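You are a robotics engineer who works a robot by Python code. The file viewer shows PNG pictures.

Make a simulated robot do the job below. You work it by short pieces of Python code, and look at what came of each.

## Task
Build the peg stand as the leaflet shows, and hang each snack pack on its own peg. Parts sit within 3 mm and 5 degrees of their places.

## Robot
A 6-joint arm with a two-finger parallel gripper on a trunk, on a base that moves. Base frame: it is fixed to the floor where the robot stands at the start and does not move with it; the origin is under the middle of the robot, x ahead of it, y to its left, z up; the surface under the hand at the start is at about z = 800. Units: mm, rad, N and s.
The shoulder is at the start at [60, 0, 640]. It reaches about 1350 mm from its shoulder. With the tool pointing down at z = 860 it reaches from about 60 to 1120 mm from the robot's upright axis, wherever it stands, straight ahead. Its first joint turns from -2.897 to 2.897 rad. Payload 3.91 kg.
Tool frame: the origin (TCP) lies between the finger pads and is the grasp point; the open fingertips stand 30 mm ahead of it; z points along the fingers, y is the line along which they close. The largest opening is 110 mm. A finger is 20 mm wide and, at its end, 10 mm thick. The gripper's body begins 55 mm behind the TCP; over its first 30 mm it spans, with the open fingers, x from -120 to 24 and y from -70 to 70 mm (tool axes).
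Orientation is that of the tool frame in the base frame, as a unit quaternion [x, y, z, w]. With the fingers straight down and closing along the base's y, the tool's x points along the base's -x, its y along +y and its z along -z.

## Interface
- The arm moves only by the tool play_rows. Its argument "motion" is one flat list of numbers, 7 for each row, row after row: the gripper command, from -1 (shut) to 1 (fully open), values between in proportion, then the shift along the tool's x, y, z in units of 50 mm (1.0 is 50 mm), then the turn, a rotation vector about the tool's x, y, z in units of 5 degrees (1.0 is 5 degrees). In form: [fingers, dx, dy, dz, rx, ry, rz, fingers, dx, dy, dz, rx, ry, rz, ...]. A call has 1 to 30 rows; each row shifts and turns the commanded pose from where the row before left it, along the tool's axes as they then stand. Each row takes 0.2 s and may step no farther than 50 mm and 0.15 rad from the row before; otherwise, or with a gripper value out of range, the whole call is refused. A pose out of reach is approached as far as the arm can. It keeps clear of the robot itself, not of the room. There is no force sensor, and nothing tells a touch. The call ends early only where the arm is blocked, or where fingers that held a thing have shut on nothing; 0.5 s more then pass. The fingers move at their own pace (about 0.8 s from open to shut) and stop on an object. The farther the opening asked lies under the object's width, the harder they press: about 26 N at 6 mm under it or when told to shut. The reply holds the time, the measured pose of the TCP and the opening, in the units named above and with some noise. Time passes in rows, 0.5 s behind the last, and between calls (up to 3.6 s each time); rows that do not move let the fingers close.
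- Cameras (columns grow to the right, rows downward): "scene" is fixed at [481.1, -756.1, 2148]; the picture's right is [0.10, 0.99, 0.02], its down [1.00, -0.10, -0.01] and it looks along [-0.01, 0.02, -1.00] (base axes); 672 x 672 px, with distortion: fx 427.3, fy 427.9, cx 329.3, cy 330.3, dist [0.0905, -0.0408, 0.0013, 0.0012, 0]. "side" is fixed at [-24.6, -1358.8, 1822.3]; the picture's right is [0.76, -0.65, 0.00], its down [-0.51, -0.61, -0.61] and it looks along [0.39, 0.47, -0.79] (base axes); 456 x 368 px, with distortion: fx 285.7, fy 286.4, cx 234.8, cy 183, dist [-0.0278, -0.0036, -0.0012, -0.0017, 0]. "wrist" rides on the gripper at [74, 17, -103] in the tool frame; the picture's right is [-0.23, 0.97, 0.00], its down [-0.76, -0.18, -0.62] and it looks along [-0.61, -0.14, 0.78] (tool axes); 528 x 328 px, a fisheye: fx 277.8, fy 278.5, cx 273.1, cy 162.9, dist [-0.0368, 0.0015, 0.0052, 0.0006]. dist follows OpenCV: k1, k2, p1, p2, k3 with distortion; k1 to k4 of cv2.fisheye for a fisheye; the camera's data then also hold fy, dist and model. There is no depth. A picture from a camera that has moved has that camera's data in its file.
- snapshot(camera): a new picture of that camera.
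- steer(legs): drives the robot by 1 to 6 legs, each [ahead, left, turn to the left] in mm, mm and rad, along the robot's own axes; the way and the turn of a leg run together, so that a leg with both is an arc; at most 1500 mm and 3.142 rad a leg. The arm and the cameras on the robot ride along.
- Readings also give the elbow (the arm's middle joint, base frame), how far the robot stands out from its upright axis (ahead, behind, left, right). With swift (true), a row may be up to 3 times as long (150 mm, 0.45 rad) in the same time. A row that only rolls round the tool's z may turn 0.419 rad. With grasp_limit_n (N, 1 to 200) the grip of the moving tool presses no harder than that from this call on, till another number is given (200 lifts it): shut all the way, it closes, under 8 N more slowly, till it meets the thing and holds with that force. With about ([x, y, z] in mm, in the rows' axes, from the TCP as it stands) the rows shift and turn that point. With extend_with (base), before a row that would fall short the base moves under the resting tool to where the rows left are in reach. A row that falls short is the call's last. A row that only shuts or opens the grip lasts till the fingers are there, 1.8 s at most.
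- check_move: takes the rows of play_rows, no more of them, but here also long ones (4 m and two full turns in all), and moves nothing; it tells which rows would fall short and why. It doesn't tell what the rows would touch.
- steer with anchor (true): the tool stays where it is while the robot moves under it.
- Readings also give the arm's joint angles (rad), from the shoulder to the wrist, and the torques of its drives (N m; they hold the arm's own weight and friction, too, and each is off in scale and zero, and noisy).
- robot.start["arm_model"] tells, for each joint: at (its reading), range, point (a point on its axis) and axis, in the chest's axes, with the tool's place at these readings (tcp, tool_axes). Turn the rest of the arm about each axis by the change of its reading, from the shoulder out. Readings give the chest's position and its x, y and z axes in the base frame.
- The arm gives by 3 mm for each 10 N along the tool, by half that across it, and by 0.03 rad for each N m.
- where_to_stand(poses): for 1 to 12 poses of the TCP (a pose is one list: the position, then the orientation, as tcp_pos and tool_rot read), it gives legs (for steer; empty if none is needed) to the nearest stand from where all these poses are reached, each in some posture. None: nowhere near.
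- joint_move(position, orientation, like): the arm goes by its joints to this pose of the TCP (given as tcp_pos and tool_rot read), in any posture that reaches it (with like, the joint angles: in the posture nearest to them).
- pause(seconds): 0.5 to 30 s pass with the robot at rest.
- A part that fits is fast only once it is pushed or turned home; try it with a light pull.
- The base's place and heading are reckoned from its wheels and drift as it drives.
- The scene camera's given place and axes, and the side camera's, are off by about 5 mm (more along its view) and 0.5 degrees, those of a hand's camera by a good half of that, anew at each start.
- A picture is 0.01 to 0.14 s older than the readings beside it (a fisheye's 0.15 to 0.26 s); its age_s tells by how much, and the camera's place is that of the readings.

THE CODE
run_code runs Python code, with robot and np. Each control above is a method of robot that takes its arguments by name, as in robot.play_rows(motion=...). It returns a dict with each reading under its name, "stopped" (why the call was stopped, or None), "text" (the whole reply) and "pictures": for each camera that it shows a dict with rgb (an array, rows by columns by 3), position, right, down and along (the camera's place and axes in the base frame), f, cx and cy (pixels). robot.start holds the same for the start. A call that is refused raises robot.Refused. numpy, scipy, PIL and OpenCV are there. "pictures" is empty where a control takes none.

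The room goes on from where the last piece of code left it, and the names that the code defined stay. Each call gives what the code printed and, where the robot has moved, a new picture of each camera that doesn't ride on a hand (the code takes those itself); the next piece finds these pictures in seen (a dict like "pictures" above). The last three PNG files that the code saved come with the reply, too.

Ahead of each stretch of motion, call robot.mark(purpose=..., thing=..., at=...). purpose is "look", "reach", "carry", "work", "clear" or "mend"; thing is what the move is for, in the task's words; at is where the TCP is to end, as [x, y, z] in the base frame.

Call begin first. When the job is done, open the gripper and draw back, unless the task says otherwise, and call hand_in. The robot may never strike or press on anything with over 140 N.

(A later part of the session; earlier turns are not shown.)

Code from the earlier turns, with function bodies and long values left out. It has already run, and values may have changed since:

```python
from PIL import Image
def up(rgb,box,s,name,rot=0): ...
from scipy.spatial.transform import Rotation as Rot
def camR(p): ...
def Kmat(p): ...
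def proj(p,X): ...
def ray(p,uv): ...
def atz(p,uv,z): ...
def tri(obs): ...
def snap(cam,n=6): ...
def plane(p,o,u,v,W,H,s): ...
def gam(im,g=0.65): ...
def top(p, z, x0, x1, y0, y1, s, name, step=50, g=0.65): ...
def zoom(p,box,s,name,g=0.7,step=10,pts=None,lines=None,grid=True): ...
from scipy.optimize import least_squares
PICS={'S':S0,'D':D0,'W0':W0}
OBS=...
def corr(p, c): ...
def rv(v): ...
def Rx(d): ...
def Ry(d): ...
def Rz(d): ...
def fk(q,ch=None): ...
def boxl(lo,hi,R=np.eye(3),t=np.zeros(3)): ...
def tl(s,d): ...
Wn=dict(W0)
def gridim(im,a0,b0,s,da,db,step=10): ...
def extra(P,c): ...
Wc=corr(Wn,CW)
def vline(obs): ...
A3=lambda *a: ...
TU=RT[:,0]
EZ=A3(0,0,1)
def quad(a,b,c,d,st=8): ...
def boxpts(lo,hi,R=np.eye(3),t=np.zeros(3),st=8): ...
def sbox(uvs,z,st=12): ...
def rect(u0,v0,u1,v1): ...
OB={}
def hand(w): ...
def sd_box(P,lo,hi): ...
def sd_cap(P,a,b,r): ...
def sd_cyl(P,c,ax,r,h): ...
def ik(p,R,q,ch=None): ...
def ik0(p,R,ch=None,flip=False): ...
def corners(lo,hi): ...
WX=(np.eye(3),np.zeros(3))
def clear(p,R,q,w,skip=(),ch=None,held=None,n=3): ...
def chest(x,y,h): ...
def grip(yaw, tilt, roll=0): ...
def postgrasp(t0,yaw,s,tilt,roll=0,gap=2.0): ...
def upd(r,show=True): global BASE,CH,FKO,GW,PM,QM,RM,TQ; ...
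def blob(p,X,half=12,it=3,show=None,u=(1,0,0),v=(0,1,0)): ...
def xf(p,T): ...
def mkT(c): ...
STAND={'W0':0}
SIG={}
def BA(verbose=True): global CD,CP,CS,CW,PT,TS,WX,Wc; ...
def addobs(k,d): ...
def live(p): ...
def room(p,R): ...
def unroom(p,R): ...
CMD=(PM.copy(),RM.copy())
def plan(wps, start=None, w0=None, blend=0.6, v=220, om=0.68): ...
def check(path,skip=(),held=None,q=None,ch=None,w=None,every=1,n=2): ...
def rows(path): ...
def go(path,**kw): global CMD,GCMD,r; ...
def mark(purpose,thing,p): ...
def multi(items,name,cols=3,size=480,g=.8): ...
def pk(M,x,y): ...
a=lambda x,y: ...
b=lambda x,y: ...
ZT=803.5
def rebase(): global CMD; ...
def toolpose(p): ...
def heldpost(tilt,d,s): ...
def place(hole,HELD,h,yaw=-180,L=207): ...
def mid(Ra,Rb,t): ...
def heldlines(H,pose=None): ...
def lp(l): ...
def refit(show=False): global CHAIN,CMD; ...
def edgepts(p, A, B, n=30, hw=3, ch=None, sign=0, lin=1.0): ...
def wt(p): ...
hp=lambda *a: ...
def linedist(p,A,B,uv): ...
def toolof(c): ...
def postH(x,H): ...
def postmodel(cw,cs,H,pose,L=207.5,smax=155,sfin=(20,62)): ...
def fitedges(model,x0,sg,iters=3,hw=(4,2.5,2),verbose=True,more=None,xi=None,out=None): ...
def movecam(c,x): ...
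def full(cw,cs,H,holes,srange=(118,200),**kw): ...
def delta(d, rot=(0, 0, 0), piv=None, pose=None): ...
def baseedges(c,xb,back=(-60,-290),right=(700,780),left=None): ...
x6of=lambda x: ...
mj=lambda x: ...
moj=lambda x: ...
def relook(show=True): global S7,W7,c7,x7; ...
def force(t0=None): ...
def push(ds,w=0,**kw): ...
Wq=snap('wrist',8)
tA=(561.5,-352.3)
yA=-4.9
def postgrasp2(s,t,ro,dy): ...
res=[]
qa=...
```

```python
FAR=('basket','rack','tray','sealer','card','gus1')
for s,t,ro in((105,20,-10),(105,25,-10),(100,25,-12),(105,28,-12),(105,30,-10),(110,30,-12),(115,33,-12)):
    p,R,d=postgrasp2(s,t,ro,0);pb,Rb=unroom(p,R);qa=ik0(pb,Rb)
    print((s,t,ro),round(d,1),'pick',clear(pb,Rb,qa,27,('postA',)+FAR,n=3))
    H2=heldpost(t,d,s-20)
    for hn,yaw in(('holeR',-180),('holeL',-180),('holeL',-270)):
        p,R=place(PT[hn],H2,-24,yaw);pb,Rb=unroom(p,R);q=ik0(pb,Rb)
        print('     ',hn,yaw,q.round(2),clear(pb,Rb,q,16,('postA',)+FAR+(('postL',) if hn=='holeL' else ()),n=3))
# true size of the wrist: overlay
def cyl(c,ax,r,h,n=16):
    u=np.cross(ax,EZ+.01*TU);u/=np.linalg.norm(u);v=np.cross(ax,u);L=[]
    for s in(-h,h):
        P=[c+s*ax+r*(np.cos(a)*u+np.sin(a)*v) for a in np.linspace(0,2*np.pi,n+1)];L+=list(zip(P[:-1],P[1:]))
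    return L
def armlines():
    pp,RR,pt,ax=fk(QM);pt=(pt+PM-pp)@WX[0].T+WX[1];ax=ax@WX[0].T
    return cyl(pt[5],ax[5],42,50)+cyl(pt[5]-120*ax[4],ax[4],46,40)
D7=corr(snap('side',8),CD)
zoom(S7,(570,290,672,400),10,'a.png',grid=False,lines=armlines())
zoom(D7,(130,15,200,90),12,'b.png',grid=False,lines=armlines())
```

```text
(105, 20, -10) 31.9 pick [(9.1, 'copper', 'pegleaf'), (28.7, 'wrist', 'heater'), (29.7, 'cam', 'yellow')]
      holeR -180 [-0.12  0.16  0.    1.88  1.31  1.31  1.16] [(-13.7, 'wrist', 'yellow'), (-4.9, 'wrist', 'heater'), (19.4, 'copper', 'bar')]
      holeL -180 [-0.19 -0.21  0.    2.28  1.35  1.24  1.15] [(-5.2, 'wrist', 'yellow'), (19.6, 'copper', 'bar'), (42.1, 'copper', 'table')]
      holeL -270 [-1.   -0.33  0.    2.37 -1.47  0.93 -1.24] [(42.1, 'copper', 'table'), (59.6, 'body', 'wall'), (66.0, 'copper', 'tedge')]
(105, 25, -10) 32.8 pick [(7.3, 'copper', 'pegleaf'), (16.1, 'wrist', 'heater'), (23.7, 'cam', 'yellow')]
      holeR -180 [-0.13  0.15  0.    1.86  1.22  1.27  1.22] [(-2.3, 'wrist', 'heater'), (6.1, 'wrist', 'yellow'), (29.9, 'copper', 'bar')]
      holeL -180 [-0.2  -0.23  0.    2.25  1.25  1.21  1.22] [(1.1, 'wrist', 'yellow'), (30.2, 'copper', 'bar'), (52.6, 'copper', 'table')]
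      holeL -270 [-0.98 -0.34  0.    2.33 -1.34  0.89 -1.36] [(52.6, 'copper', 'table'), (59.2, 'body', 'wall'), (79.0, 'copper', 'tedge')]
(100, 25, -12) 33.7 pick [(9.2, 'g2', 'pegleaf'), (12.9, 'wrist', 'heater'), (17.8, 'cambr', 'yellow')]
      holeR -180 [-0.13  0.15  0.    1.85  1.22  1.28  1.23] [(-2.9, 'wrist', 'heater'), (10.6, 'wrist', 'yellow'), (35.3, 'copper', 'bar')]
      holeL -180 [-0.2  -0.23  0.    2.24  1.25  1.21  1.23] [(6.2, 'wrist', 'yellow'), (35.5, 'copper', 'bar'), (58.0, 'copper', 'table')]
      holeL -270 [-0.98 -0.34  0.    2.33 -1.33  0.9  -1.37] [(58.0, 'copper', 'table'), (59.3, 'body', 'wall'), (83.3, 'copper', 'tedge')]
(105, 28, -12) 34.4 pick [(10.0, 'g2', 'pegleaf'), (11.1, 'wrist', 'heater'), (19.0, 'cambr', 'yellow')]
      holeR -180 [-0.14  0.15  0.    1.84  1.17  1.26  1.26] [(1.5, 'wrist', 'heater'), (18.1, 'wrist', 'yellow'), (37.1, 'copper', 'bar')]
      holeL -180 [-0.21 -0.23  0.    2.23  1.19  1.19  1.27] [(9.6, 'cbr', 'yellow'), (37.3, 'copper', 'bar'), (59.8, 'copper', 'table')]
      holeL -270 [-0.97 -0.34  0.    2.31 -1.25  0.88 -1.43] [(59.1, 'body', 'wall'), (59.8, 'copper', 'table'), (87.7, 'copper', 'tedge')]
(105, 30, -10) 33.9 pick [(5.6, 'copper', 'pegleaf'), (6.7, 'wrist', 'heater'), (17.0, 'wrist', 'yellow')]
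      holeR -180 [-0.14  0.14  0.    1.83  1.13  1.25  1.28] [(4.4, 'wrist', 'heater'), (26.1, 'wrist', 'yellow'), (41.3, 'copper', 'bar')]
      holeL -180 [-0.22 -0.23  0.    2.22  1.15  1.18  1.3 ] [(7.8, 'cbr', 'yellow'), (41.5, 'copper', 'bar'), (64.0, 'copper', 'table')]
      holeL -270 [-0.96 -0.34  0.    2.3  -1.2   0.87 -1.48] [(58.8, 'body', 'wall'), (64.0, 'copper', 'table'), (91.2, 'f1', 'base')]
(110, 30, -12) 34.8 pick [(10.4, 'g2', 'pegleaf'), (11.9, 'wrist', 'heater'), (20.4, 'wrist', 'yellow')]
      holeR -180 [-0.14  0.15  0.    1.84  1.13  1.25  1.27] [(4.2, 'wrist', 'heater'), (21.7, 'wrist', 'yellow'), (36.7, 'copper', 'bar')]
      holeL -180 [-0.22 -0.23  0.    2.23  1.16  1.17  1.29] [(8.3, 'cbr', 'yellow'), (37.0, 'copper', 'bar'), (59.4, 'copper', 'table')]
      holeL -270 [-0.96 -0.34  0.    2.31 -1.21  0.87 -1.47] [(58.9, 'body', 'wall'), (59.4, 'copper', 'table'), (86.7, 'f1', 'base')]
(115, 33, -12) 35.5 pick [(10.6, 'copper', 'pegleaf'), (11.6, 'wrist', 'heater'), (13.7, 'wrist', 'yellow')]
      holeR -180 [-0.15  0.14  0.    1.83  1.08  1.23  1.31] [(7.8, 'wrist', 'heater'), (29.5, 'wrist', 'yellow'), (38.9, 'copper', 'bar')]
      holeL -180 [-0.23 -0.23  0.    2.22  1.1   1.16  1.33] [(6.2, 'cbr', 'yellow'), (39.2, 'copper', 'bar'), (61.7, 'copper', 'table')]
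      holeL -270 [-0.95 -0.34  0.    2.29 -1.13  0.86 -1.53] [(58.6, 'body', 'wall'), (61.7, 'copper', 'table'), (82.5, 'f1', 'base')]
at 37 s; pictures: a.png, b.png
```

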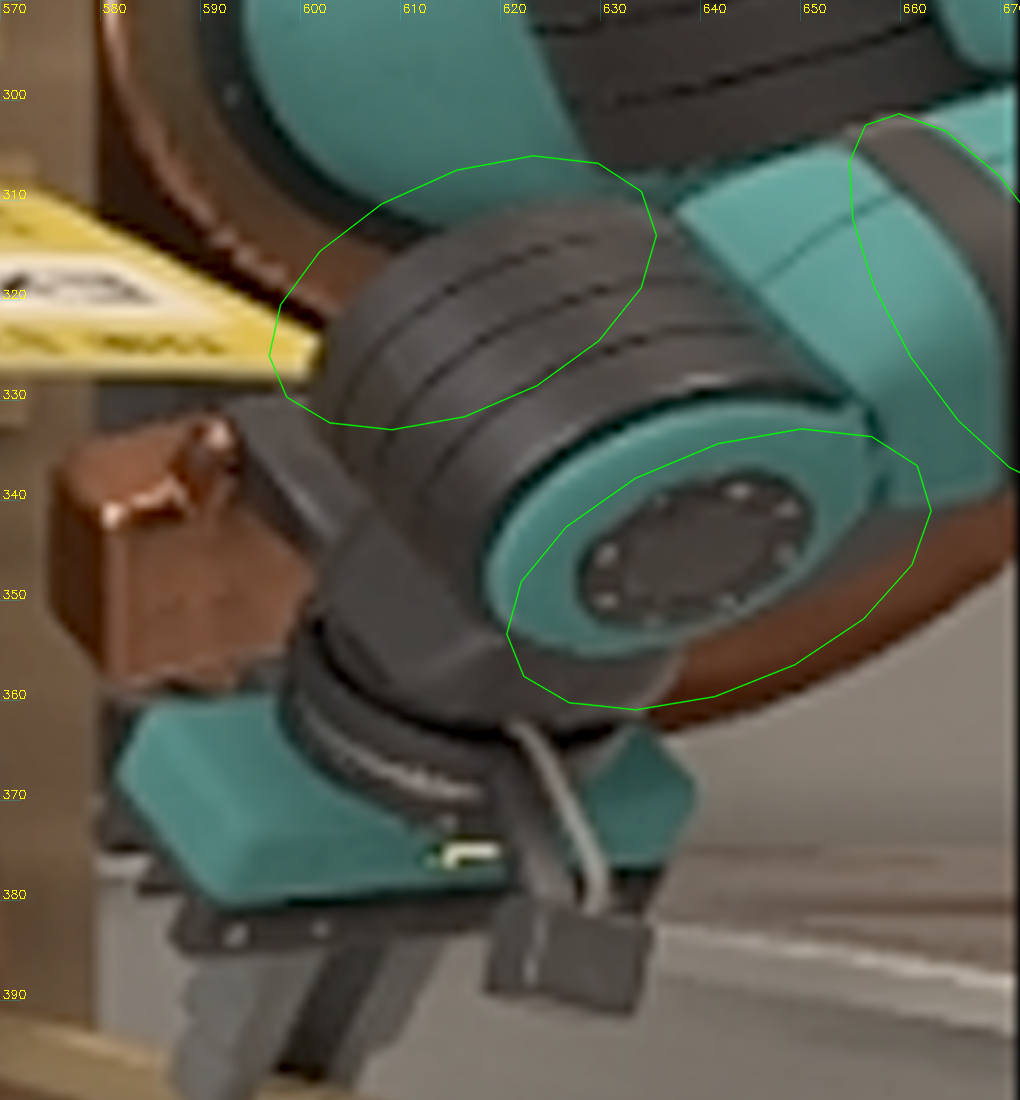

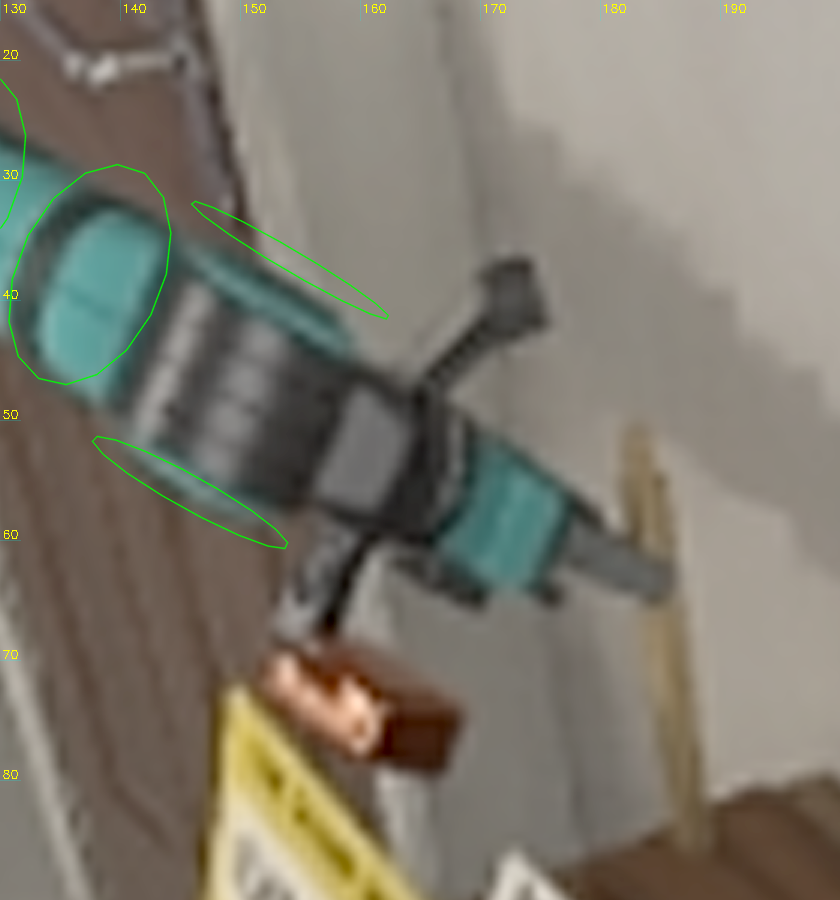

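```python
pA,RA,dA=postgrasp2(113,32,-12,0);pA=pA+1.0*RA[:,2];dA-=1.0
pc,Rc=room(*CMD);pc=pc-3.5*EZ
p1=pc-40*Rc[:,2]
Rm=Rot.from_matrix(grip(-4.9,35,-5)@Rz(90)).as_matrix();print(Rm)
pathA=plan([(p1,Rc,40,150),(A3(675,-190,1010),Rm,34),(A3(665,-300,955),RA@Rz(6),27),(pA+A3(3,22,60),RA,27,120)],start=(pc,Rc),w0=40)
q=check(pathA,skip=FAR)
check(plan([(pA+A3(0,3,20),RA,27,80),(pA,RA,27,60)],start=pathA[-1][:2],w0=27,blend=.4),q=q,skip=FAR+('postA',),n=3);print(len(pathA))
```

```text
[[ 0.09  0.82  0.57]
 [ 0.99 -0.02 -0.12]
 [-0.09  0.57 -0.82]]
0 [700. -49. 992.] [-0.27 -0.26  0.    2.1   0.92  1.2   1.53] dq0.01   [(8.8, 'copper', 'yellow'), (11.8, 'f2', 'postL')]
1 [ 691.  -50. 1000.] [-0.24 -0.26  0.    2.09  0.91  1.22  1.51] dq0.03   [(5.6, 'copper', 'yellow'), (11.1, 'f2', 'postL')]
2 [ 681.  -55. 1007.] [-0.22 -0.26  0.    2.07  0.9   1.25  1.47] dq0.05   [(5.0, 'copper', 'yellow'), (14.1, 'f2', 'postL')]
3 [ 674.  -64. 1013.] [-0.21 -0.25  0.    2.04  0.87  1.27  1.38] dq0.09   [(4.8, 'copper', 'yellow'), (21.0, 'f2', 'postL')]
4 [ 674.  -76. 1013.] [-0.21 -0.23  0.    2.02  0.84  1.28  1.26] dq0.12   [(6.6, 'copper', 'yellow'), (23.8, 'f2', 'postL')]
5 [ 674.  -88. 1013.] [-0.21 -0.21  0.    1.99  0.81  1.28  1.15] dq0.12   [(10.1, 'copper', 'yellow'), (27.5, 'f2', 'postL')]
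6 [ 674. -100. 1013.] [-0.22 -0.19  0.    1.97  0.78  1.27  1.03] dq0.12   [(15.9, 'copper', 'yellow'), (34.7, 'f2', 'postL')]
7 [ 674. -112. 1012.] [-0.22 -0.17  0.    1.95  0.75  1.27  0.91] dq0.12   [(24.1, 'copper', 'yellow'), (44.3, 'f2', 'postL')]
8 [ 674. -124. 1012.] [-0.22 -0.15  0.    1.93  0.73  1.26  0.79] dq0.12   [(34.4, 'copper', 'yellow'), (56.1, 'f2', 'postL')]
9 [ 674. -136. 1012.] [-0.23 -0.13  0.    1.91  0.7   1.24  0.67] dq0.12   [(46.5, 'copper', 'yellow'), (69.2, 'f2', 'postL')]
10 [ 675. -148. 1011.] [-0.23 -0.12  0.    1.89  0.67  1.23  0.55] dq0.12   [(60.1, 'copper', 'yellow'), (83.3, 'f2', 'postL')]
11 [ 675. -160. 1011.] [-0.23 -0.11  0.    1.87  0.65  1.21  0.43] dq0.12   [(75.2, 'copper', 'yellow'), (79.1, 'copper', 'heater')]
12 [ 675. -172. 1010.] [-0.23 -0.09  0.    1.86  0.63  1.19  0.3 ] dq0.12   [(68.7, 'copper', 'heater'), (91.4, 'copper', 'yellow')]
13 [ 675. -184. 1009.] [-0.23 -0.08  0.    1.84  0.62  1.17  0.18] dq0.13   [(68.7, 'copper', 'heater'), (92.6, 'cam', 'postL')]
14 [ 674. -194. 1007.] [-0.23 -0.07  0.    1.83  0.6   1.15  0.05] dq0.13   [(77.3, 'copper', 'heater'), (91.6, 'cam', 'postL')]
15 [ 674. -205. 1003.] [-0.23 -0.05  0.    1.82  0.59  1.14 -0.09] dq0.13   [(89.9, 'copper', 'heater'), (90.8, 'body', 'yellow')]
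16 [ 673. -214.  998.] [-0.23 -0.04  0.    1.81  0.58  1.13 -0.22] dq0.14   [(88.2, 'body', 'yellow'), (99.1, 'copper', 'heater')]
17 [ 672. -224.  993.] [-0.23 -0.02  0.    1.81  0.58  1.12 -0.36] dq0.14   [(86.8, 'body', 'yellow'), (97.8, 'body', 'heater')]
18 [ 671. -234.  988.] [-0.23 -0.01  0.    1.8   0.57  1.11 -0.5 ] dq0.14   [(86.4, 'body', 'yellow'), (92.8, 'copper', 'pegleaf')]
19 [ 670. -243.  983.] [-0.22  0.01  0.    1.79  0.57  1.1  -0.64] dq0.14   [(74.0, 'cam', 'yellow'), (83.8, 'copper', 'pegleaf')]
20 [ 669. -253.  978.] [-0.22  0.02  0.    1.79  0.56  1.08 -0.78] dq0.14   [(62.6, 'cam', 'yellow'), (74.9, 'copper', 'pegleaf')]
21 [ 668. -263.  974.] [-0.22  0.03  0.    1.78  0.56  1.07 -0.92] dq0.14   [(52.6, 'cam', 'yellow'), (67.3, 'copper', 'pegleaf')]
22 [ 667. -273.  969.] [-0.21  0.05  0.    1.78  0.56  1.05 -1.06] dq0.14   [(44.3, 'cam', 'yellow'), (61.7, 'copper', 'pegleaf')]
23 [ 667. -282.  964.] [-0.21  0.06  0.    1.77  0.56  1.03 -1.2 ] dq0.14   [(37.6, 'cam', 'yellow'), (57.2, 'wrist', 'heater')]
24 [ 666. -292.  957.] [-0.21  0.07  0.    1.77  0.57  1.02 -1.34] dq0.14   [(31.9, 'cam', 'yellow'), (47.8, 'wrist', 'heater')]
25 [ 664. -303.  946.] [-0.2   0.09  0.    1.77  0.58  1.   -1.45] dq0.11   [(24.9, 'cam', 'yellow'), (35.1, 'wrist', 'heater')]
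26 [ 663. -314.  930.] [-0.19  0.11  0.    1.77  0.59  0.98 -1.54] dq0.09   [(13.4, 'cam', 'yellow'), (20.2, 'wrist', 'heater')]
27 [ 661. -324.  914.] [-0.19  0.14  0.    1.77  0.6   0.96 -1.6 ] dq0.06   [(5.1, 'cam', 'yellow'), (8.3, 'wrist', 'heater')]
28 [ 660. -330.  904.] [-0.19  0.15  0.    1.78  0.61  0.95 -1.63] dq0.03   [(1.6, 'wrist', 'heater'), (6.6, 'cam', 'yellow')]
29 [ 660. -332.  900.] [-0.18  0.16  0.    1.78  0.61  0.94 -1.65] dq0.01   [(-1.0, 'wrist', 'heater'), (5.6, 'cambr', 'yellow')]
0 [ 659. -334.  896.] [-0.18  0.16  0.    1.78  0.61  0.94 -1.65] dq0.00   [(-2.3, 'wrist', 'heater'), (5.5, 'cambr', 'yellow'), (30.2, 'f2', 'pegleaf')]
1 [ 659. -338.  887.] [-0.18  0.17  0.    1.78  0.62  0.93 -1.66] dq0.01   [(-1.9, 'wrist', 'heater'), (8.3, 'cambr', 'yellow'), (25.5, 'g2', 'pegleaf')]
2 [ 658. -345.  874.] [-0.18  0.19  0.    1.78  0.63  0.91 -1.68] dq0.02   [(-1.0, 'wrist', 'heater'), (11.6, 'cambr', 'yellow'), (18.1, 'copper', 'pegleaf')]
3 [ 657. -350.  862.] [-0.18  0.2   0.    1.79  0.64  0.9  -1.7 ] dq0.02   [(2.5, 'wrist', 'heater'), (12.9, 'copper', 'pegleaf'), (15.6, 'cambr', 'yellow')]
4 [ 657. -353.  850.] [-0.18  0.21  0.    1.8   0.65  0.88 -1.71] dq0.02   [(7.0, 'wrist', 'heater'), (11.1, 'copper', 'pegleaf'), (19.7, 'cambr', 'yellow')]
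5 [ 657. -354.  843.] [-0.17  0.22  0.    1.8   0.65  0.87 -1.72] dq0.01   [(10.6, 'copper', 'pegleaf'), (10.8, 'wrist', 'heater'), (17.2, 'wrist', 'yellow')]
6 [ 657. -354.  840.] [-0.17  0.22  0.    1.81  0.66  0.87 -1.73] dq0.00   [(10.6, 'copper', 'pegleaf'), (11.9, 'wrist', 'heater'), (15.8, 'wrist', 'yellow')]
30
at 37 s; pictures: none, as the robot has not moved
```

```python
print({k:PT[k] for k in('Ytl','Ytr','HLtl','HLbl','PLbl','PLtl')},atz(CP['S'],[(607.9,327.1),(550,326.3),(495,324.6)],967))
OB['yellow']=quad(A3(503,-287,968),A3(537,12,968),A3(488,17,805),A3(455,-282,805),6)
OB['heater']=quad(PT['HLbl']-5*EZ,PT['HLbr']-5*EZ,PT['HLtr']+2*TU,PT['HLtl']+2*TU+EZ,6)
p1=pc+A3(-25,0,48)
pathA=plan([(p1,Rc,40,150),(A3(680,-190,1025),Rm,34),(A3(690,-300,960),RA@Rz(6),27),(pA+A3(28,22,58),RA,27,130)],start=(pc,Rc),w0=40,om=.72)
q=check(pathA,skip=FAR,every=2)
check(plan([(pA+A3(8,3,18),RA,27,80),(pA,RA,27,60)],start=pathA[-1][:2],w0=27,blend=.4),q=q,skip=FAR+('postA',),n=3);print(len(pathA))
```

```text
{'Ytl': array([538.14,  11.51, 962.85]), 'Ytr': array([ 501.81, -287.16,  967.72]), 'HLtl': array([ 496.63, -317.69, 1063.24]), 'HLbl': array([ 345.49, -306.49,  809.82]), 'PLbl': array([ 608.34, -387.78,  805.51]), 'PLtl': array([ 760.77, -398.38, 1053.88])} [[ 537.87    8.85  967.  ]
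 [ 521.48 -141.52  967.  ]
 [ 503.08 -286.47  967.  ]]
0 [702. -49. 993.] [-0.27 -0.26  0.    2.1   0.92  1.19  1.53] dq0.01   [(8.8, 'copper', 'yellow'), (11.8, 'f2', 'postL')]
1 [ 695.  -49. 1006.] [-0.25 -0.26  0.    2.08  0.91  1.22  1.54] dq0.03   [(10.6, 'copper', 'yellow'), (11.8, 'f2', 'postL')]
2 [ 687.  -52. 1020.] [-0.24 -0.27  0.    2.05  0.9   1.25  1.52] dq0.03   [(11.0, 'f2', 'postL'), (16.3, 'copper', 'yellow')]
4 [ 679.  -69. 1035.] [-0.22 -0.24  0.    1.99  0.85  1.29  1.36] dq0.10   [(17.3, 'f2', 'postL'), (21.8, 'copper', 'yellow')]
6 [ 679.  -94. 1033.] [-0.23 -0.2   0.    1.94  0.79  1.29  1.11] dq0.12   [(26.4, 'f2', 'postL'), (28.8, 'copper', 'yellow')]
8 [ 680. -119. 1031.] [-0.23 -0.16  0.    1.9   0.73  1.28  0.86] dq0.12   [(45.2, 'copper', 'yellow'), (47.7, 'f2', 'postL')]
10 [ 680. -144. 1029.] [-0.24 -0.12  0.    1.86  0.67  1.25  0.61] dq0.12   [(69.5, 'copper', 'yellow'), (76.0, 'f2', 'postL')]
12 [ 680. -169. 1027.] [-0.24 -0.1   0.    1.83  0.63  1.21  0.36] dq0.13   [(75.6, 'copper', 'heater'), (100.2, 'copper', 'yellow')]
14 [ 681. -192. 1022.] [-0.25 -0.07  0.    1.81  0.6   1.17  0.1 ] dq0.13   [(85.7, 'copper', 'heater'), (98.0, 'cam', 'postL')]
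16 [ 682. -213. 1011.] [-0.25 -0.04  0.    1.79  0.58  1.15 -0.18] dq0.14   [(98.1, 'cam', 'postL'), (101.2, 'f1', 'wall')]
18 [ 684. -233. 1000.] [-0.25 -0.01  0.    1.78  0.56  1.12 -0.46] dq0.14   [(82.1, 'copper', 'wall'), (89.7, 'copper', 'pegleaf')]
20 [ 686. -253.  988.] [-0.25  0.02  0.    1.76  0.55  1.08 -0.74] dq0.14   [(61.9, 'copper', 'wall'), (67.6, 'copper', 'pegleaf')]
22 [ 688. -273.  976.] [-0.25  0.05  0.    1.75  0.55  1.05 -1.03] dq0.14   [(48.9, 'copper', 'wall'), (53.2, 'copper', 'pegleaf')]
24 [ 689. -293.  962.] [-0.24  0.08  0.    1.75  0.56  1.01 -1.31] dq0.14   [(43.9, 'copper', 'wall'), (51.8, 'copper', 'pegleaf')]
26 [ 687. -315.  931.] [-0.23  0.12  0.    1.76  0.58  0.96 -1.51] dq0.09   [(34.7, 'cam', 'yellow'), (42.7, 'wrist', 'heater')]
28 [ 685. -330.  902.] [-0.22  0.16  0.    1.77  0.6   0.93 -1.6 ] dq0.03   [(24.1, 'wrist', 'heater'), (31.5, 'cambr', 'yellow')]
29 [ 685. -332.  898.] [-0.22  0.16  0.    1.77  0.6   0.92 -1.61] dq0.01   [(22.0, 'wrist', 'heater'), (31.3, 'cambr', 'yellow')]
0 [ 683. -334.  894.] [-0.22  0.17  0.    1.77  0.61  0.92 -1.62] dq0.01   [(19.3, 'wrist', 'heater'), (30.2, 'cambr', 'yellow'), (31.4, 'copper', 'pegleaf')]
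1 [ 678. -338.  885.] [-0.21  0.18  0.    1.77  0.61  0.91 -1.64] dq0.02   [(14.3, 'wrist', 'heater'), (27.1, 'copper', 'pegleaf'), (28.6, 'cambr', 'yellow')]
2 [ 672. -344.  873.] [-0.2   0.19  0.    1.78  0.62  0.9  -1.66] dq0.02   [(13.0, 'wrist', 'heater'), (21.1, 'copper', 'pegleaf'), (27.1, 'cambr', 'yellow')]
3 [ 666. -349.  861.] [-0.19  0.2   0.    1.79  0.64  0.89 -1.69] dq0.02   [(12.7, 'wrist', 'heater'), (15.8, 'copper', 'pegleaf'), (25.7, 'cambr', 'yellow')]
4 [ 661. -353.  850.] [-0.18  0.21  0.    1.8   0.65  0.88 -1.71] dq0.02   [(12.5, 'g2', 'pegleaf'), (13.3, 'wrist', 'heater'), (24.4, 'wrist', 'yellow')]
5 [ 658. -354.  842.] [-0.18  0.22  0.    1.8   0.65  0.87 -1.72] dq0.01   [(11.0, 'copper', 'pegleaf'), (14.2, 'wrist', 'heater'), (17.9, 'wrist', 'yellow')]
6 [ 657. -354.  840.] [-0.17  0.22  0.    1.81  0.66  0.87 -1.73] dq0.01   [(10.6, 'copper', 'pegleaf'), (14.3, 'wrist', 'heater'), (15.5, 'wrist', 'yellow')]
30
at 37 s; pictures: none, as the robot has not moved
```

```python
push([-3,-5,-3.5])
mark('clear','first post',p1)
p,R=room(*CMD);go([(p,R,40)])
mark('reach','second post',pA)
go(pathA)
W8=snap('wrist',8);S8=corr(snap('scene',8),CS);D8=corr(snap('side',6),CD)
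LA=boxl((20,-7.8,0),(227.5,7.8,15.6),Rz(yA),A3(*tA,ZT))
zoom(live(W8),(0,0,528,250),2.8,'a.png',step=20,lines=LA+[(PT['PLbl'],A3(760,-401,1063))],pts=[PT['holeR'],PT['holeL']],grid=False)
def handlines(): p,R=room(PM,RM);return sum([boxl(a,b,R,p) for a,b in hand(GW).values()],[])
zoom(S8,(430,300,630,440),7,'b.png',lines=handlines()+armlines(),grid=False)
```

```text
t 38.1 room [706.3 -49.5 990. ] err [ 2.1 -0.4  1.8] [ 0.16  0.18 -0.1 ] w 14.7 tq [  2.    -8.59   0.85 -26.28   0.94   0.1    0.2 ] None ["joints allow a turn about the tool's z of: [1.396, -4.538]"]
force on hand [ 0.6 -0.6  1.3]
t 38.6 room [704.7 -48.3 988.2] err [ 0.5  0.8 -0. ] [ 0.16  0.18 -0.1 ] w 39.7 tq [  1.72  -9.29   0.3  -27.16   1.12   0.05   0.2 ] None ["joints allow a turn about the tool's z of: [1.396, -4.538]"]
t 45.1 room [ 685.4 -330.7  896.7] err [ 0.9  1.7 -1.1] [-0.05 -0.13  0.09] w 27.5 tq [  2.04 -37.17   0.65 -26.38   1.04  -0.3    0.19] None ["joints allow a turn about the tool's z of: [4.538, -1.396]"]
at 45 s; pictures: scene, side, a.png, b.png
```

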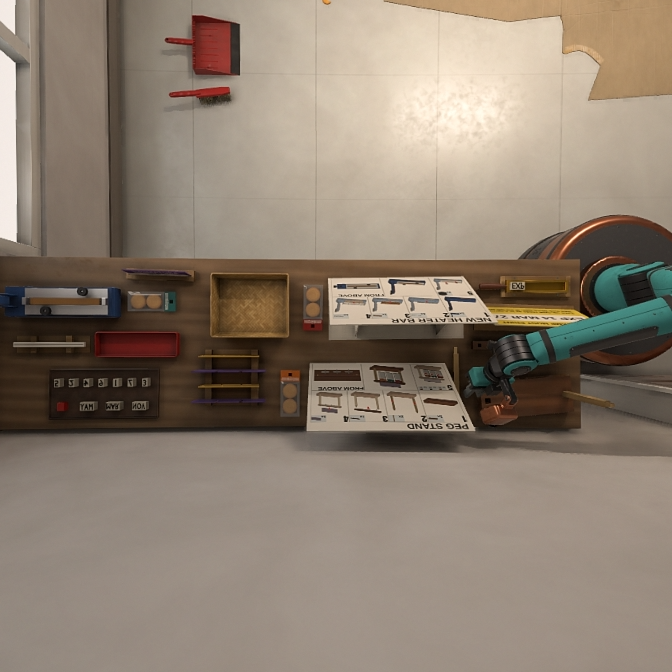

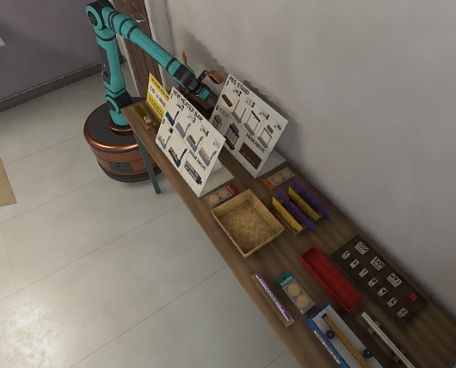

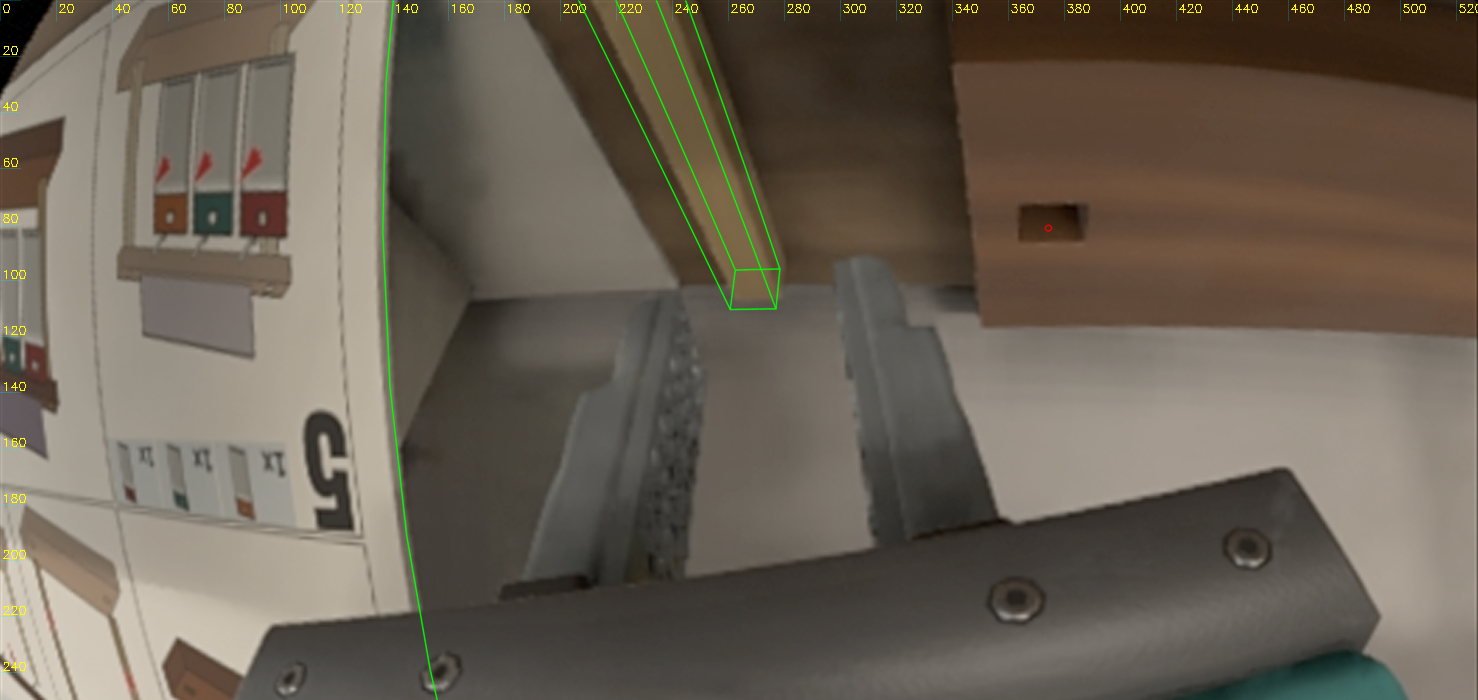

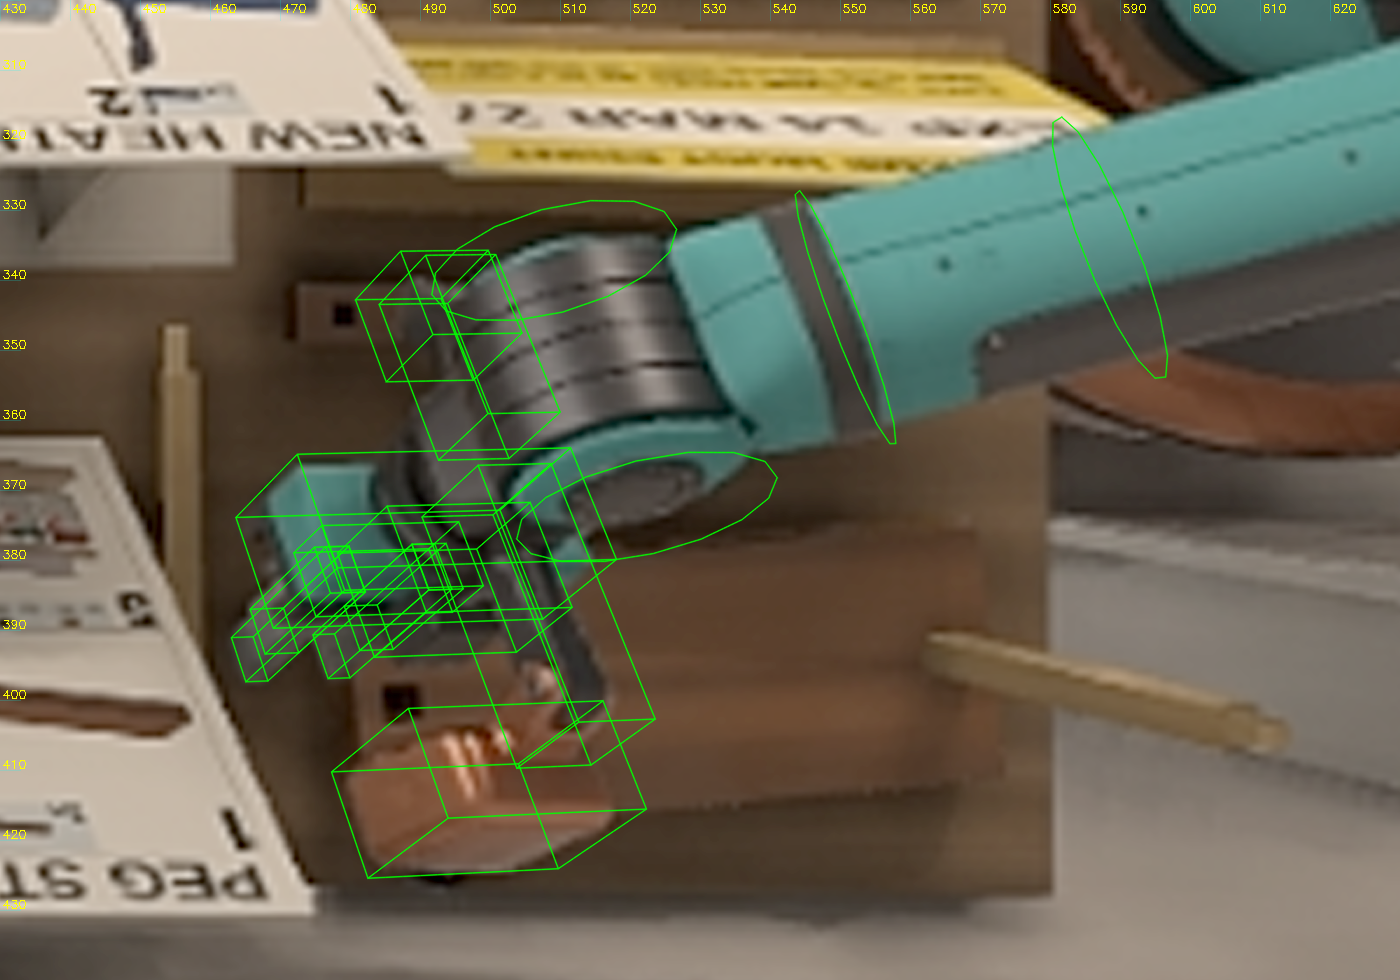

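```python
import inspect
PN=[.002,.7]
def BA(verbose=True):
    global CS,CD,CW,PT,CP,TS,WX,Wc
    names=[n for n in OBS if len(OBS[n])>1]; wn=[k for k in PICS if k[0]=='W'];ns=max(STAND.values())
    X0=np.array([PT[n] if n in PT else tri([(CP.get(k,PICS[k]),uv) for k,uv in OBS[n].items()])[0] for n in names])
    sg=np.r_[[.009]*3,5,5,8,[.009]*3,5,5,8,[.005]*3,3,3,3,np.tile([PN[0]]*3+[PN[1]]*3,len(wn)),np.tile([.0015,.0015,.1,100,100,.7],ns)]
    nc=len(sg);o=18+6*len(wn)
    idx={k:[i for i,n in enumerate(names) if k in OBS[n]] for k in PICS}
    uvs={k:np.array([OBS[names[i]][k] for i in idx[k]]) for k in PICS}
    sig={k:np.array([[SIG.get(names[i],.5) if k[0]=='W' else .4] for i in idx[k]]) for k in PICS}
    def cams(x):
        c=x[:nc]*sg; C={'S':corr(PICS['S'],c[:6]),'D':corr(PICS['D'],c[6:12])}
        T=[mkT(np.zeros(6))]+[mkT(c[o+6*i:o+6*i+6]) for i in range(ns)]
        for i,k in enumerate(wn): C[k]=xf(corr(PICS[k],c[12:18]+c[18+6*i:24+6*i]),T[STAND[k]])
        return C,T
    def f(x):
        C,T=cams(x);X=x[nc:].reshape(-1,3);r=[x[:nc]]
        for k in PICS:
            if len(idx[k]): r.append(((proj(C[k],X[idx[k]])-uvs[k])/sig[k]).ravel())
        r.append(extra(dict(zip(names,X)),x[:nc]*sg))
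        return np.concatenate(r)
    s=least_squares(f,np.r_[np.zeros(nc),X0.ravel()],max_nfev=10)
    s=least_squares(f,s.x,loss='soft_l1',f_scale=2,max_nfev=15)
    c=s.x[:nc]*sg;CS,CD,CW=c[:6],c[6:12],c[12:18];CP,TS=cams(s.x);PT=dict(zip(names,s.x[nc:].reshape(-1,3)));WX=TS[-1];Wc=corr(Wn,CW)
    sd=np.sqrt(np.diag(np.linalg.inv(s.jac.T@s.jac)))
    print('W',np.degrees(CW[:3]),CW[3:],'sd',np.degrees((sd[:nc]*sg)[12:15]),(sd[:nc]*sg)[15:18])
    print('stand',ns,np.degrees(c[-6:-3]),c[-3:],(sd[:nc]*sg)[-4:])
    print([(k,np.degrees(c[18+6*i:21+6*i]).round(1).tolist(),c[21+6*i:24+6*i].round(1).tolist()) for i,k in enumerate(wn)][-4:])
    if verbose:
        for i,n in enumerate(names):
            if verbose is True or (n in verbose if isinstance(verbose,list) else verbose in OBS[n]): print(n,PT[n].round(1),'sd',sd[nc+3*i:nc+3*i+3].round(1),{k:np.round(proj(CP[k],PT[n])-uv,1).tolist() for k,uv in OBS[n].items()})
def addpic(k,W,st,d): PICS[k]=W;STAND[k]=st;CP[k]=live(W);addobs(k,d)
z=lambda x,y:(x/2.8,y/2.8)
addpic('W8',W8,1,{'holeR':z(1053.5,223),'Ae':z(757,300),'Bbr':z(981,326),'Bfr':z(954,62),'PFl':z(679,289)})
addobs('W5',{'PFl':tuple(proj(CP['W5'],A3(820-106/4,-260-526/4,819))),'Bbr':tuple(proj(CP['W5'],A3(820-119/4,-260-185/4,819))),'PLbl':tuple(proj(CP['W5'],A3(820-840/4,-260-466/4,819)))})
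addobs('W1',{'PFl':tuple(proj(CP['W1'],A3(820-138/4,-260-(1286-720)/4,819)))})
BA(['holeL','holeR','Ae','Aten','Bbr','Bfr','PFl','PLbl','barL','barR','Bs0','Bs1','Be0','HLtl','Ytr'])
print(toolof(CP['W8'])[0],room(*CMD)[0])
top(CP['W8'],PT['holeR'][2]-12.5,620,820,-440,-260,4,'a.png',step=20)
```

```text
W [-0.16 -0.04 -0.32] [1.06 2.9  2.76] sd [0.14 0.11 0.11] [0.49 0.52 0.62]
stand 1 [-0.02  0.06 -2.15] [-29.33  -8.77   0.59] [0.   1.13 1.08 0.65]
[('W2', [0.0, 0.0, -0.0], [-0.2, -0.9, -0.4]), ('W3', [-0.0, 0.0, -0.0], [-0.4, 0.2, -0.5]), ('W5', [0.0, 0.0, -0.0], [-0.1, -0.0, -0.2]), ('W8', [-0.0, -0.1, 0.0], [-0.6, 0.3, 0.6])]
HLtl [ 497.  -317.7 1062.5] sd [1.  0.9 2. ] {'S': [0.2, 0.1], 'D': [0.4, -0.4], 'W0': [-0.2, -0.6], 'W1': [0.1, 0.5]}
PLbl [ 608.5 -387.4  805. ] sd [1.3 1.2 2. ] {'S': [0.2, 0.0], 'W0': [-0.0, 0.0], 'W1': [-0.0, -0.4], 'W5': [0.1, -0.3]}
Ytr [ 502.2 -287.1  967. ] sd [1.2 1.  3.9] {'S': [-0.2, -0.5], 'W0': [0.1, 0.2]}
holeR [ 731.6 -278.3  830.7] sd [1.4 1.1 1.4] {'S': [0.1, -0.1], 'D': [0.1, -0.0], 'W0': [-0.1, -0.0], 'W1': [0.2, 0.1], 'W5': [-0.0, 0.0], 'W8': [-0.1, -0.0]}
holeL [730.7 -48.5 830.9] sd [1.5 1.4 1.9] {'S': [0.0, -0.2], 'W0': [-0.1, 0.1], 'W5': [-0.0, 0.0]}
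Aten [ 562.4 -352.1  810.1] sd [1.4 1.2 3.2] {'S': [-0.0, 0.0], 'W0': [0.2, 0.1], 'W1': [-0.2, -0.1]}
Bfr [ 677.8 -298.2  830. ] sd [1.7 1.1 2. ] {'S': [-0.5, 0.1], 'W0': [0.3, 0.1], 'W1': [-0.5, -0.7], 'W8': [0.2, 0.2]}
Bbr [ 787.5 -298.7  829.6] sd [1.6 1.3 1.5] {'S': [-0.0, -0.1], 'W0': [-0.0, -0.3], 'W1': [1.1, -0.2], 'W8': [-0.6, 0.2], 'W5': [-0.2, -0.1]}
barR [ 563.7 -281.4  818.7] sd [1.4 1.  3.7] {'W0': [0.1, 0.1], 'W1': [-0.1, -0.1], 'S': [-0.0, 0.1]}
barL [585.8 -51.  816.5] sd [2.1 3.7 5.9] {'W0': [-0.0, 0.1], 'W1': [0.0, -0.1], 'S': [0.0, 0.0]}
Bs0 [ 550.1 -503.   817.5] sd [1.3 1.4 1.3] {'W2': [0.2, 0.0], 'W1': [-0.1, -0.0], 'W0': [-0.0, 0.8], 'W3': [-0.3, -0.1]}
Bs1 [ 565.3 -504.7  818.4] sd [1.3 1.4 1.3] {'W2': [-0.0, -0.1], 'W1': [-0.0, 0.1], 'W0': [-0.2, 0.2], 'W3': [-0.0, 0.0]}
Be0 [ 523.7 -709.6  817.8] sd [1.7 2.7 1.6] {'W2': [0.2, 0.1], 'W1': [0.1, -0.2], 'W3': [-0.0, -0.0]}
Ae [ 791.7 -372.2  814.4] sd [1.7 1.4 1.7] {'W5': [0.2, -0.1], 'W0': [-0.1, -0.2], 'W1': [-0.1, 0.2], 'W8': [0.2, -0.1]}
PFl [ 799.4 -405.7  802.7] sd [1.9 1.6 1.9] {'W8': [-0.0, -0.2], 'W5': [0.3, 0.0], 'W1': [0.3, 0.4]}
[ 686.11 -330.82  897.07] [ 685.16 -332.26  897.32]
at 45 s; pictures: a.png
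```

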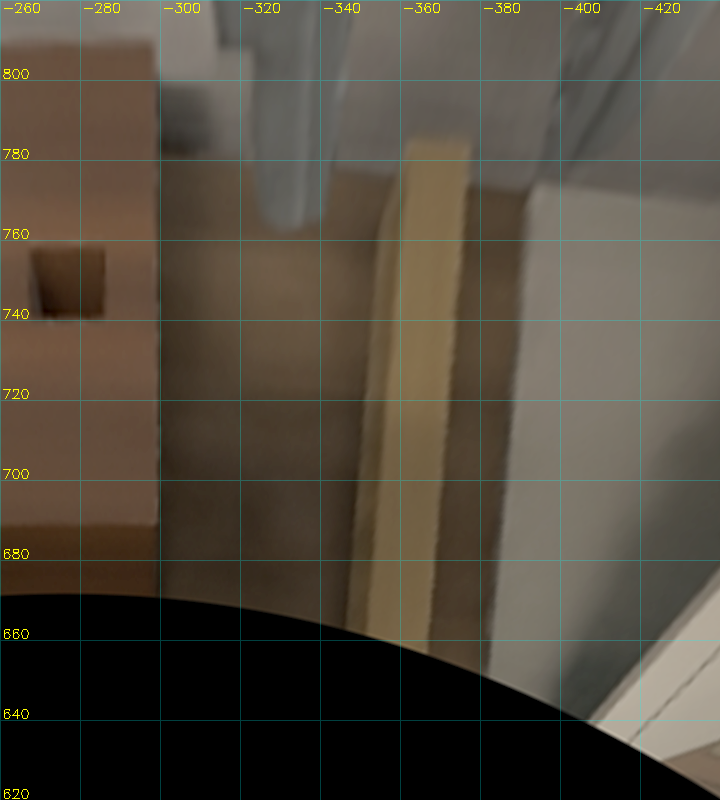

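```python
ZT=800.6
pA,RA,dA=postgrasp2(113,32,-12,0);pA=pA+1.0*RA[:,2]+A3(0,-.5,0);dA-=1.0
go(plan([(pA+A3(8,3,18),RA,27,80),(pA,RA,27,60)],blend=.4))
W9=snap('wrist',8)
LA=boxl((20,-7.8,0),(227.5,7.8,15.6),Rz(yA),A3(*tA,ZT))
zoom(live(W9),(100,0,428,230),4,'a.png',step=20,lines=LA,pts=[PT['holeR'],PT['Ae']],grid=False)
```

```text
t 46.8 room [ 657.7 -353.9  836.2] err [ 1.2  1.  -0.6] [-0.01 -0.22 -0.07] w 27.5 tq [  2.42 -40.06   0.76 -26.28   0.95  -0.14   0.21] None ["joints allow a turn about the tool's z of: [4.712, -1.222]"]
at 47 s; pictures: scene, side, a.png
```

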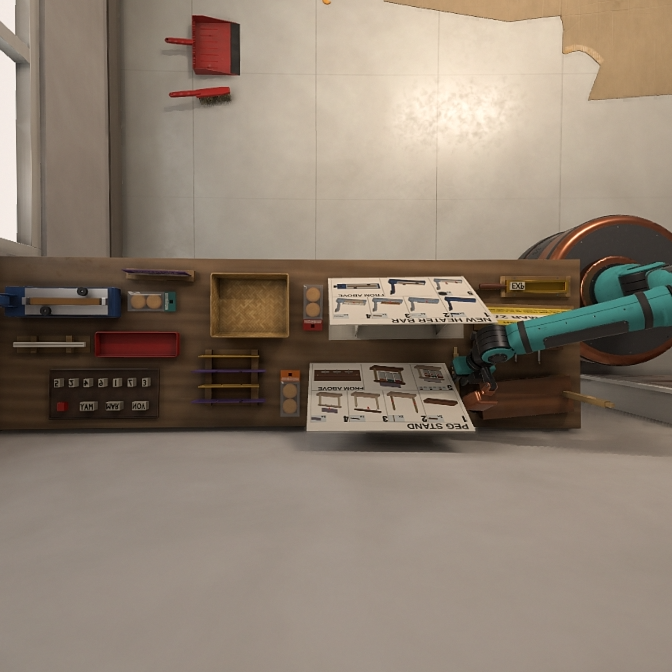

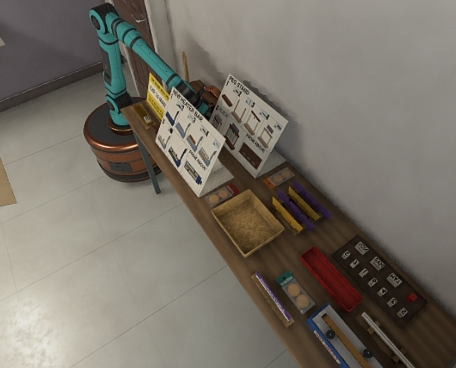

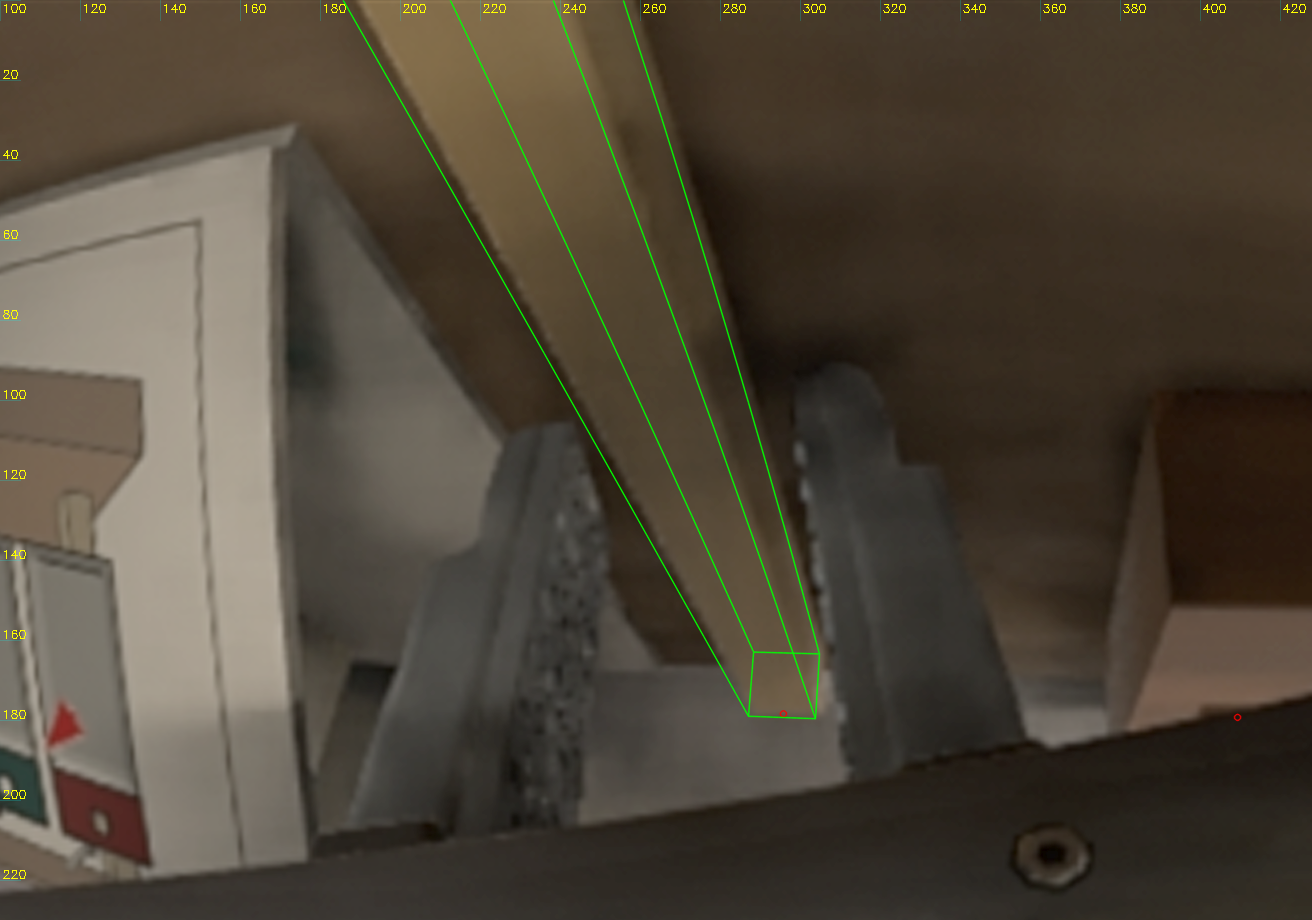

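```python
p,R=room(*CMD);go([(p,R,0)])
W10=snap('wrist',8)
HELD=heldpost(32,dA-1.6,93)
zoom(live(W10),(100,0,428,230),4,'a.png',step=20,lines=heldlines(HELD),grid=False)
del OB['postA']
pR,RR_=place(PT['holeR'],HELD,0,-179.75,207.5)
pc,Rc=room(*CMD)
Rm=grip(-4.9,38,-5)@Rz(90)
path=plan([(pc+A3(6,4,18),Rc,0,70),(pc+A3(22,24,58),Rc,0,130),(A3(680,-280,965),Rc@Rz(10),0),(A3(690,-225,1010),Rm,0),(pR+A3(0,25,45),RR_@Rz(-8),0),(pR+A3(0,0,14),RR_,0,100)],om=.72)
q=check(path,held=HELD,w=16,skip=FAR,every=2);print(len(path))
```

```text
t 47.4 room [ 657.3 -354.8  836.5] err [ 0.8  0.1 -0.3] [-0.   -0.11 -0.08] w 15.1 tq [  2.23 -40.99   0.51 -26.05   1.    -0.25   0.18] None ["joints allow a turn about the tool's z of: [4.712, -1.222]"]
0 [ 657. -354.  839.] [-0.18  0.22  0.    1.81  0.65  0.87 -1.73] dq0.01   [(10.9, 'copper', 'pegleaf'), (15.2, 'wrist', 'heater')]
2 [ 665. -347.  860.] [-0.19  0.19  0.    1.79  0.63  0.89 -1.69] dq0.03   [(12.5, 'held', 'wall'), (13.0, 'wrist', 'heater')]
3 [ 671. -337.  880.] [-0.2   0.17  0.    1.79  0.62  0.91 -1.64] dq0.05   [(7.2, 'held', 'wall'), (11.7, 'wrist', 'heater')]
4 [ 676. -320.  907.] [-0.21  0.13  0.    1.78  0.6   0.94 -1.56] dq0.08   [(3.7, 'held', 'wall'), (20.6, 'wrist', 'heater')]
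5 [ 679. -301.  935.] [-0.23  0.09  0.    1.78  0.58  0.97 -1.45] dq0.11   [(2.6, 'held', 'wall'), (30.3, 'cam', 'yellow')]
6 [ 680. -284.  957.] [-0.23  0.06  0.    1.78  0.56  1.   -1.32] dq0.14   [(3.7, 'held', 'wall'), (42.4, 'cam', 'yellow')]
7 [ 681. -274.  970.] [-0.24  0.04  0.    1.77  0.56  1.03 -1.17] dq0.14   [(5.5, 'held', 'wall'), (50.9, 'cam', 'yellow')]
8 [ 682. -268.  975.] [-0.24  0.04  0.    1.77  0.56  1.05 -1.03] dq0.14   [(8.0, 'held', 'wall'), (57.4, 'cam', 'yellow')]
9 [ 683. -263.  979.] [-0.24  0.03  0.    1.77  0.57  1.07 -0.89] dq0.14   [(11.8, 'held', 'wall'), (60.7, 'copper', 'pegleaf')]
10 [ 684. -257.  983.] [-0.24  0.03  0.    1.77  0.58  1.09 -0.75] dq0.14   [(16.6, 'held', 'wall'), (65.2, 'copper', 'pegleaf')]
12 [ 686. -247.  992.] [-0.24  0.01  0.    1.77  0.6   1.11 -0.47] dq0.14   [(29.1, 'held', 'wall'), (75.5, 'held', 'pegleaf')]
14 [ 688. -236. 1001.] [-0.23 -0.    0.    1.77  0.63  1.13 -0.2 ] dq0.14   [(44.6, 'held', 'wall'), (66.9, 'held', 'pegleaf')]
16 [ 690. -228. 1008.] [-0.23 -0.01  0.    1.78  0.67  1.16  0.07] dq0.13   [(60.5, 'held', 'wall'), (66.0, 'held', 'pegleaf')]
18 [ 693. -230. 1010.] [-0.22  0.01  0.    1.77  0.72  1.21  0.31] dq0.12   [(67.4, 'copper', 'heater'), (70.7, 'held', 'pegleaf')]
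20 [ 695. -236. 1009.] [-0.2   0.03  0.    1.75  0.79  1.25  0.54] dq0.11   [(53.7, 'cbr', 'heater'), (69.0, 'held', 'base')]
22 [ 698. -241. 1009.] [-0.18  0.05  0.    1.75  0.87  1.28  0.76] dq0.11   [(43.0, 'copper', 'yellow'), (47.1, 'cbr', 'heater')]
24 [ 701. -247. 1008.] [-0.17  0.06  0.    1.76  0.96  1.3   0.99] dq0.11   [(34.0, 'copper', 'yellow'), (39.0, 'wrist', 'heater')]
26 [ 703. -254. 1005.] [-0.16  0.08  0.    1.78  1.03  1.29  1.2 ] dq0.10   [(28.2, 'wrist', 'heater'), (38.0, 'cbr', 'yellow')]
28 [ 704. -270.  987.] [-0.15  0.11  0.    1.78  1.07  1.27  1.33] dq0.05   [(13.6, 'wrist', 'heater'), (22.6, 'held', 'base')]
29 [ 704. -276.  979.] [-0.15  0.12  0.    1.78  1.07  1.27  1.35] dq0.02   [(7.7, 'wrist', 'heater'), (15.2, 'held', 'base')]
30 [ 704. -278.  977.] [-0.15  0.12  0.    1.78  1.07  1.27  1.36] dq0.01   [(5.5, 'wrist', 'heater'), (12.2, 'held', 'base')]
31
at 47 s; pictures: scene, side, a.png
```

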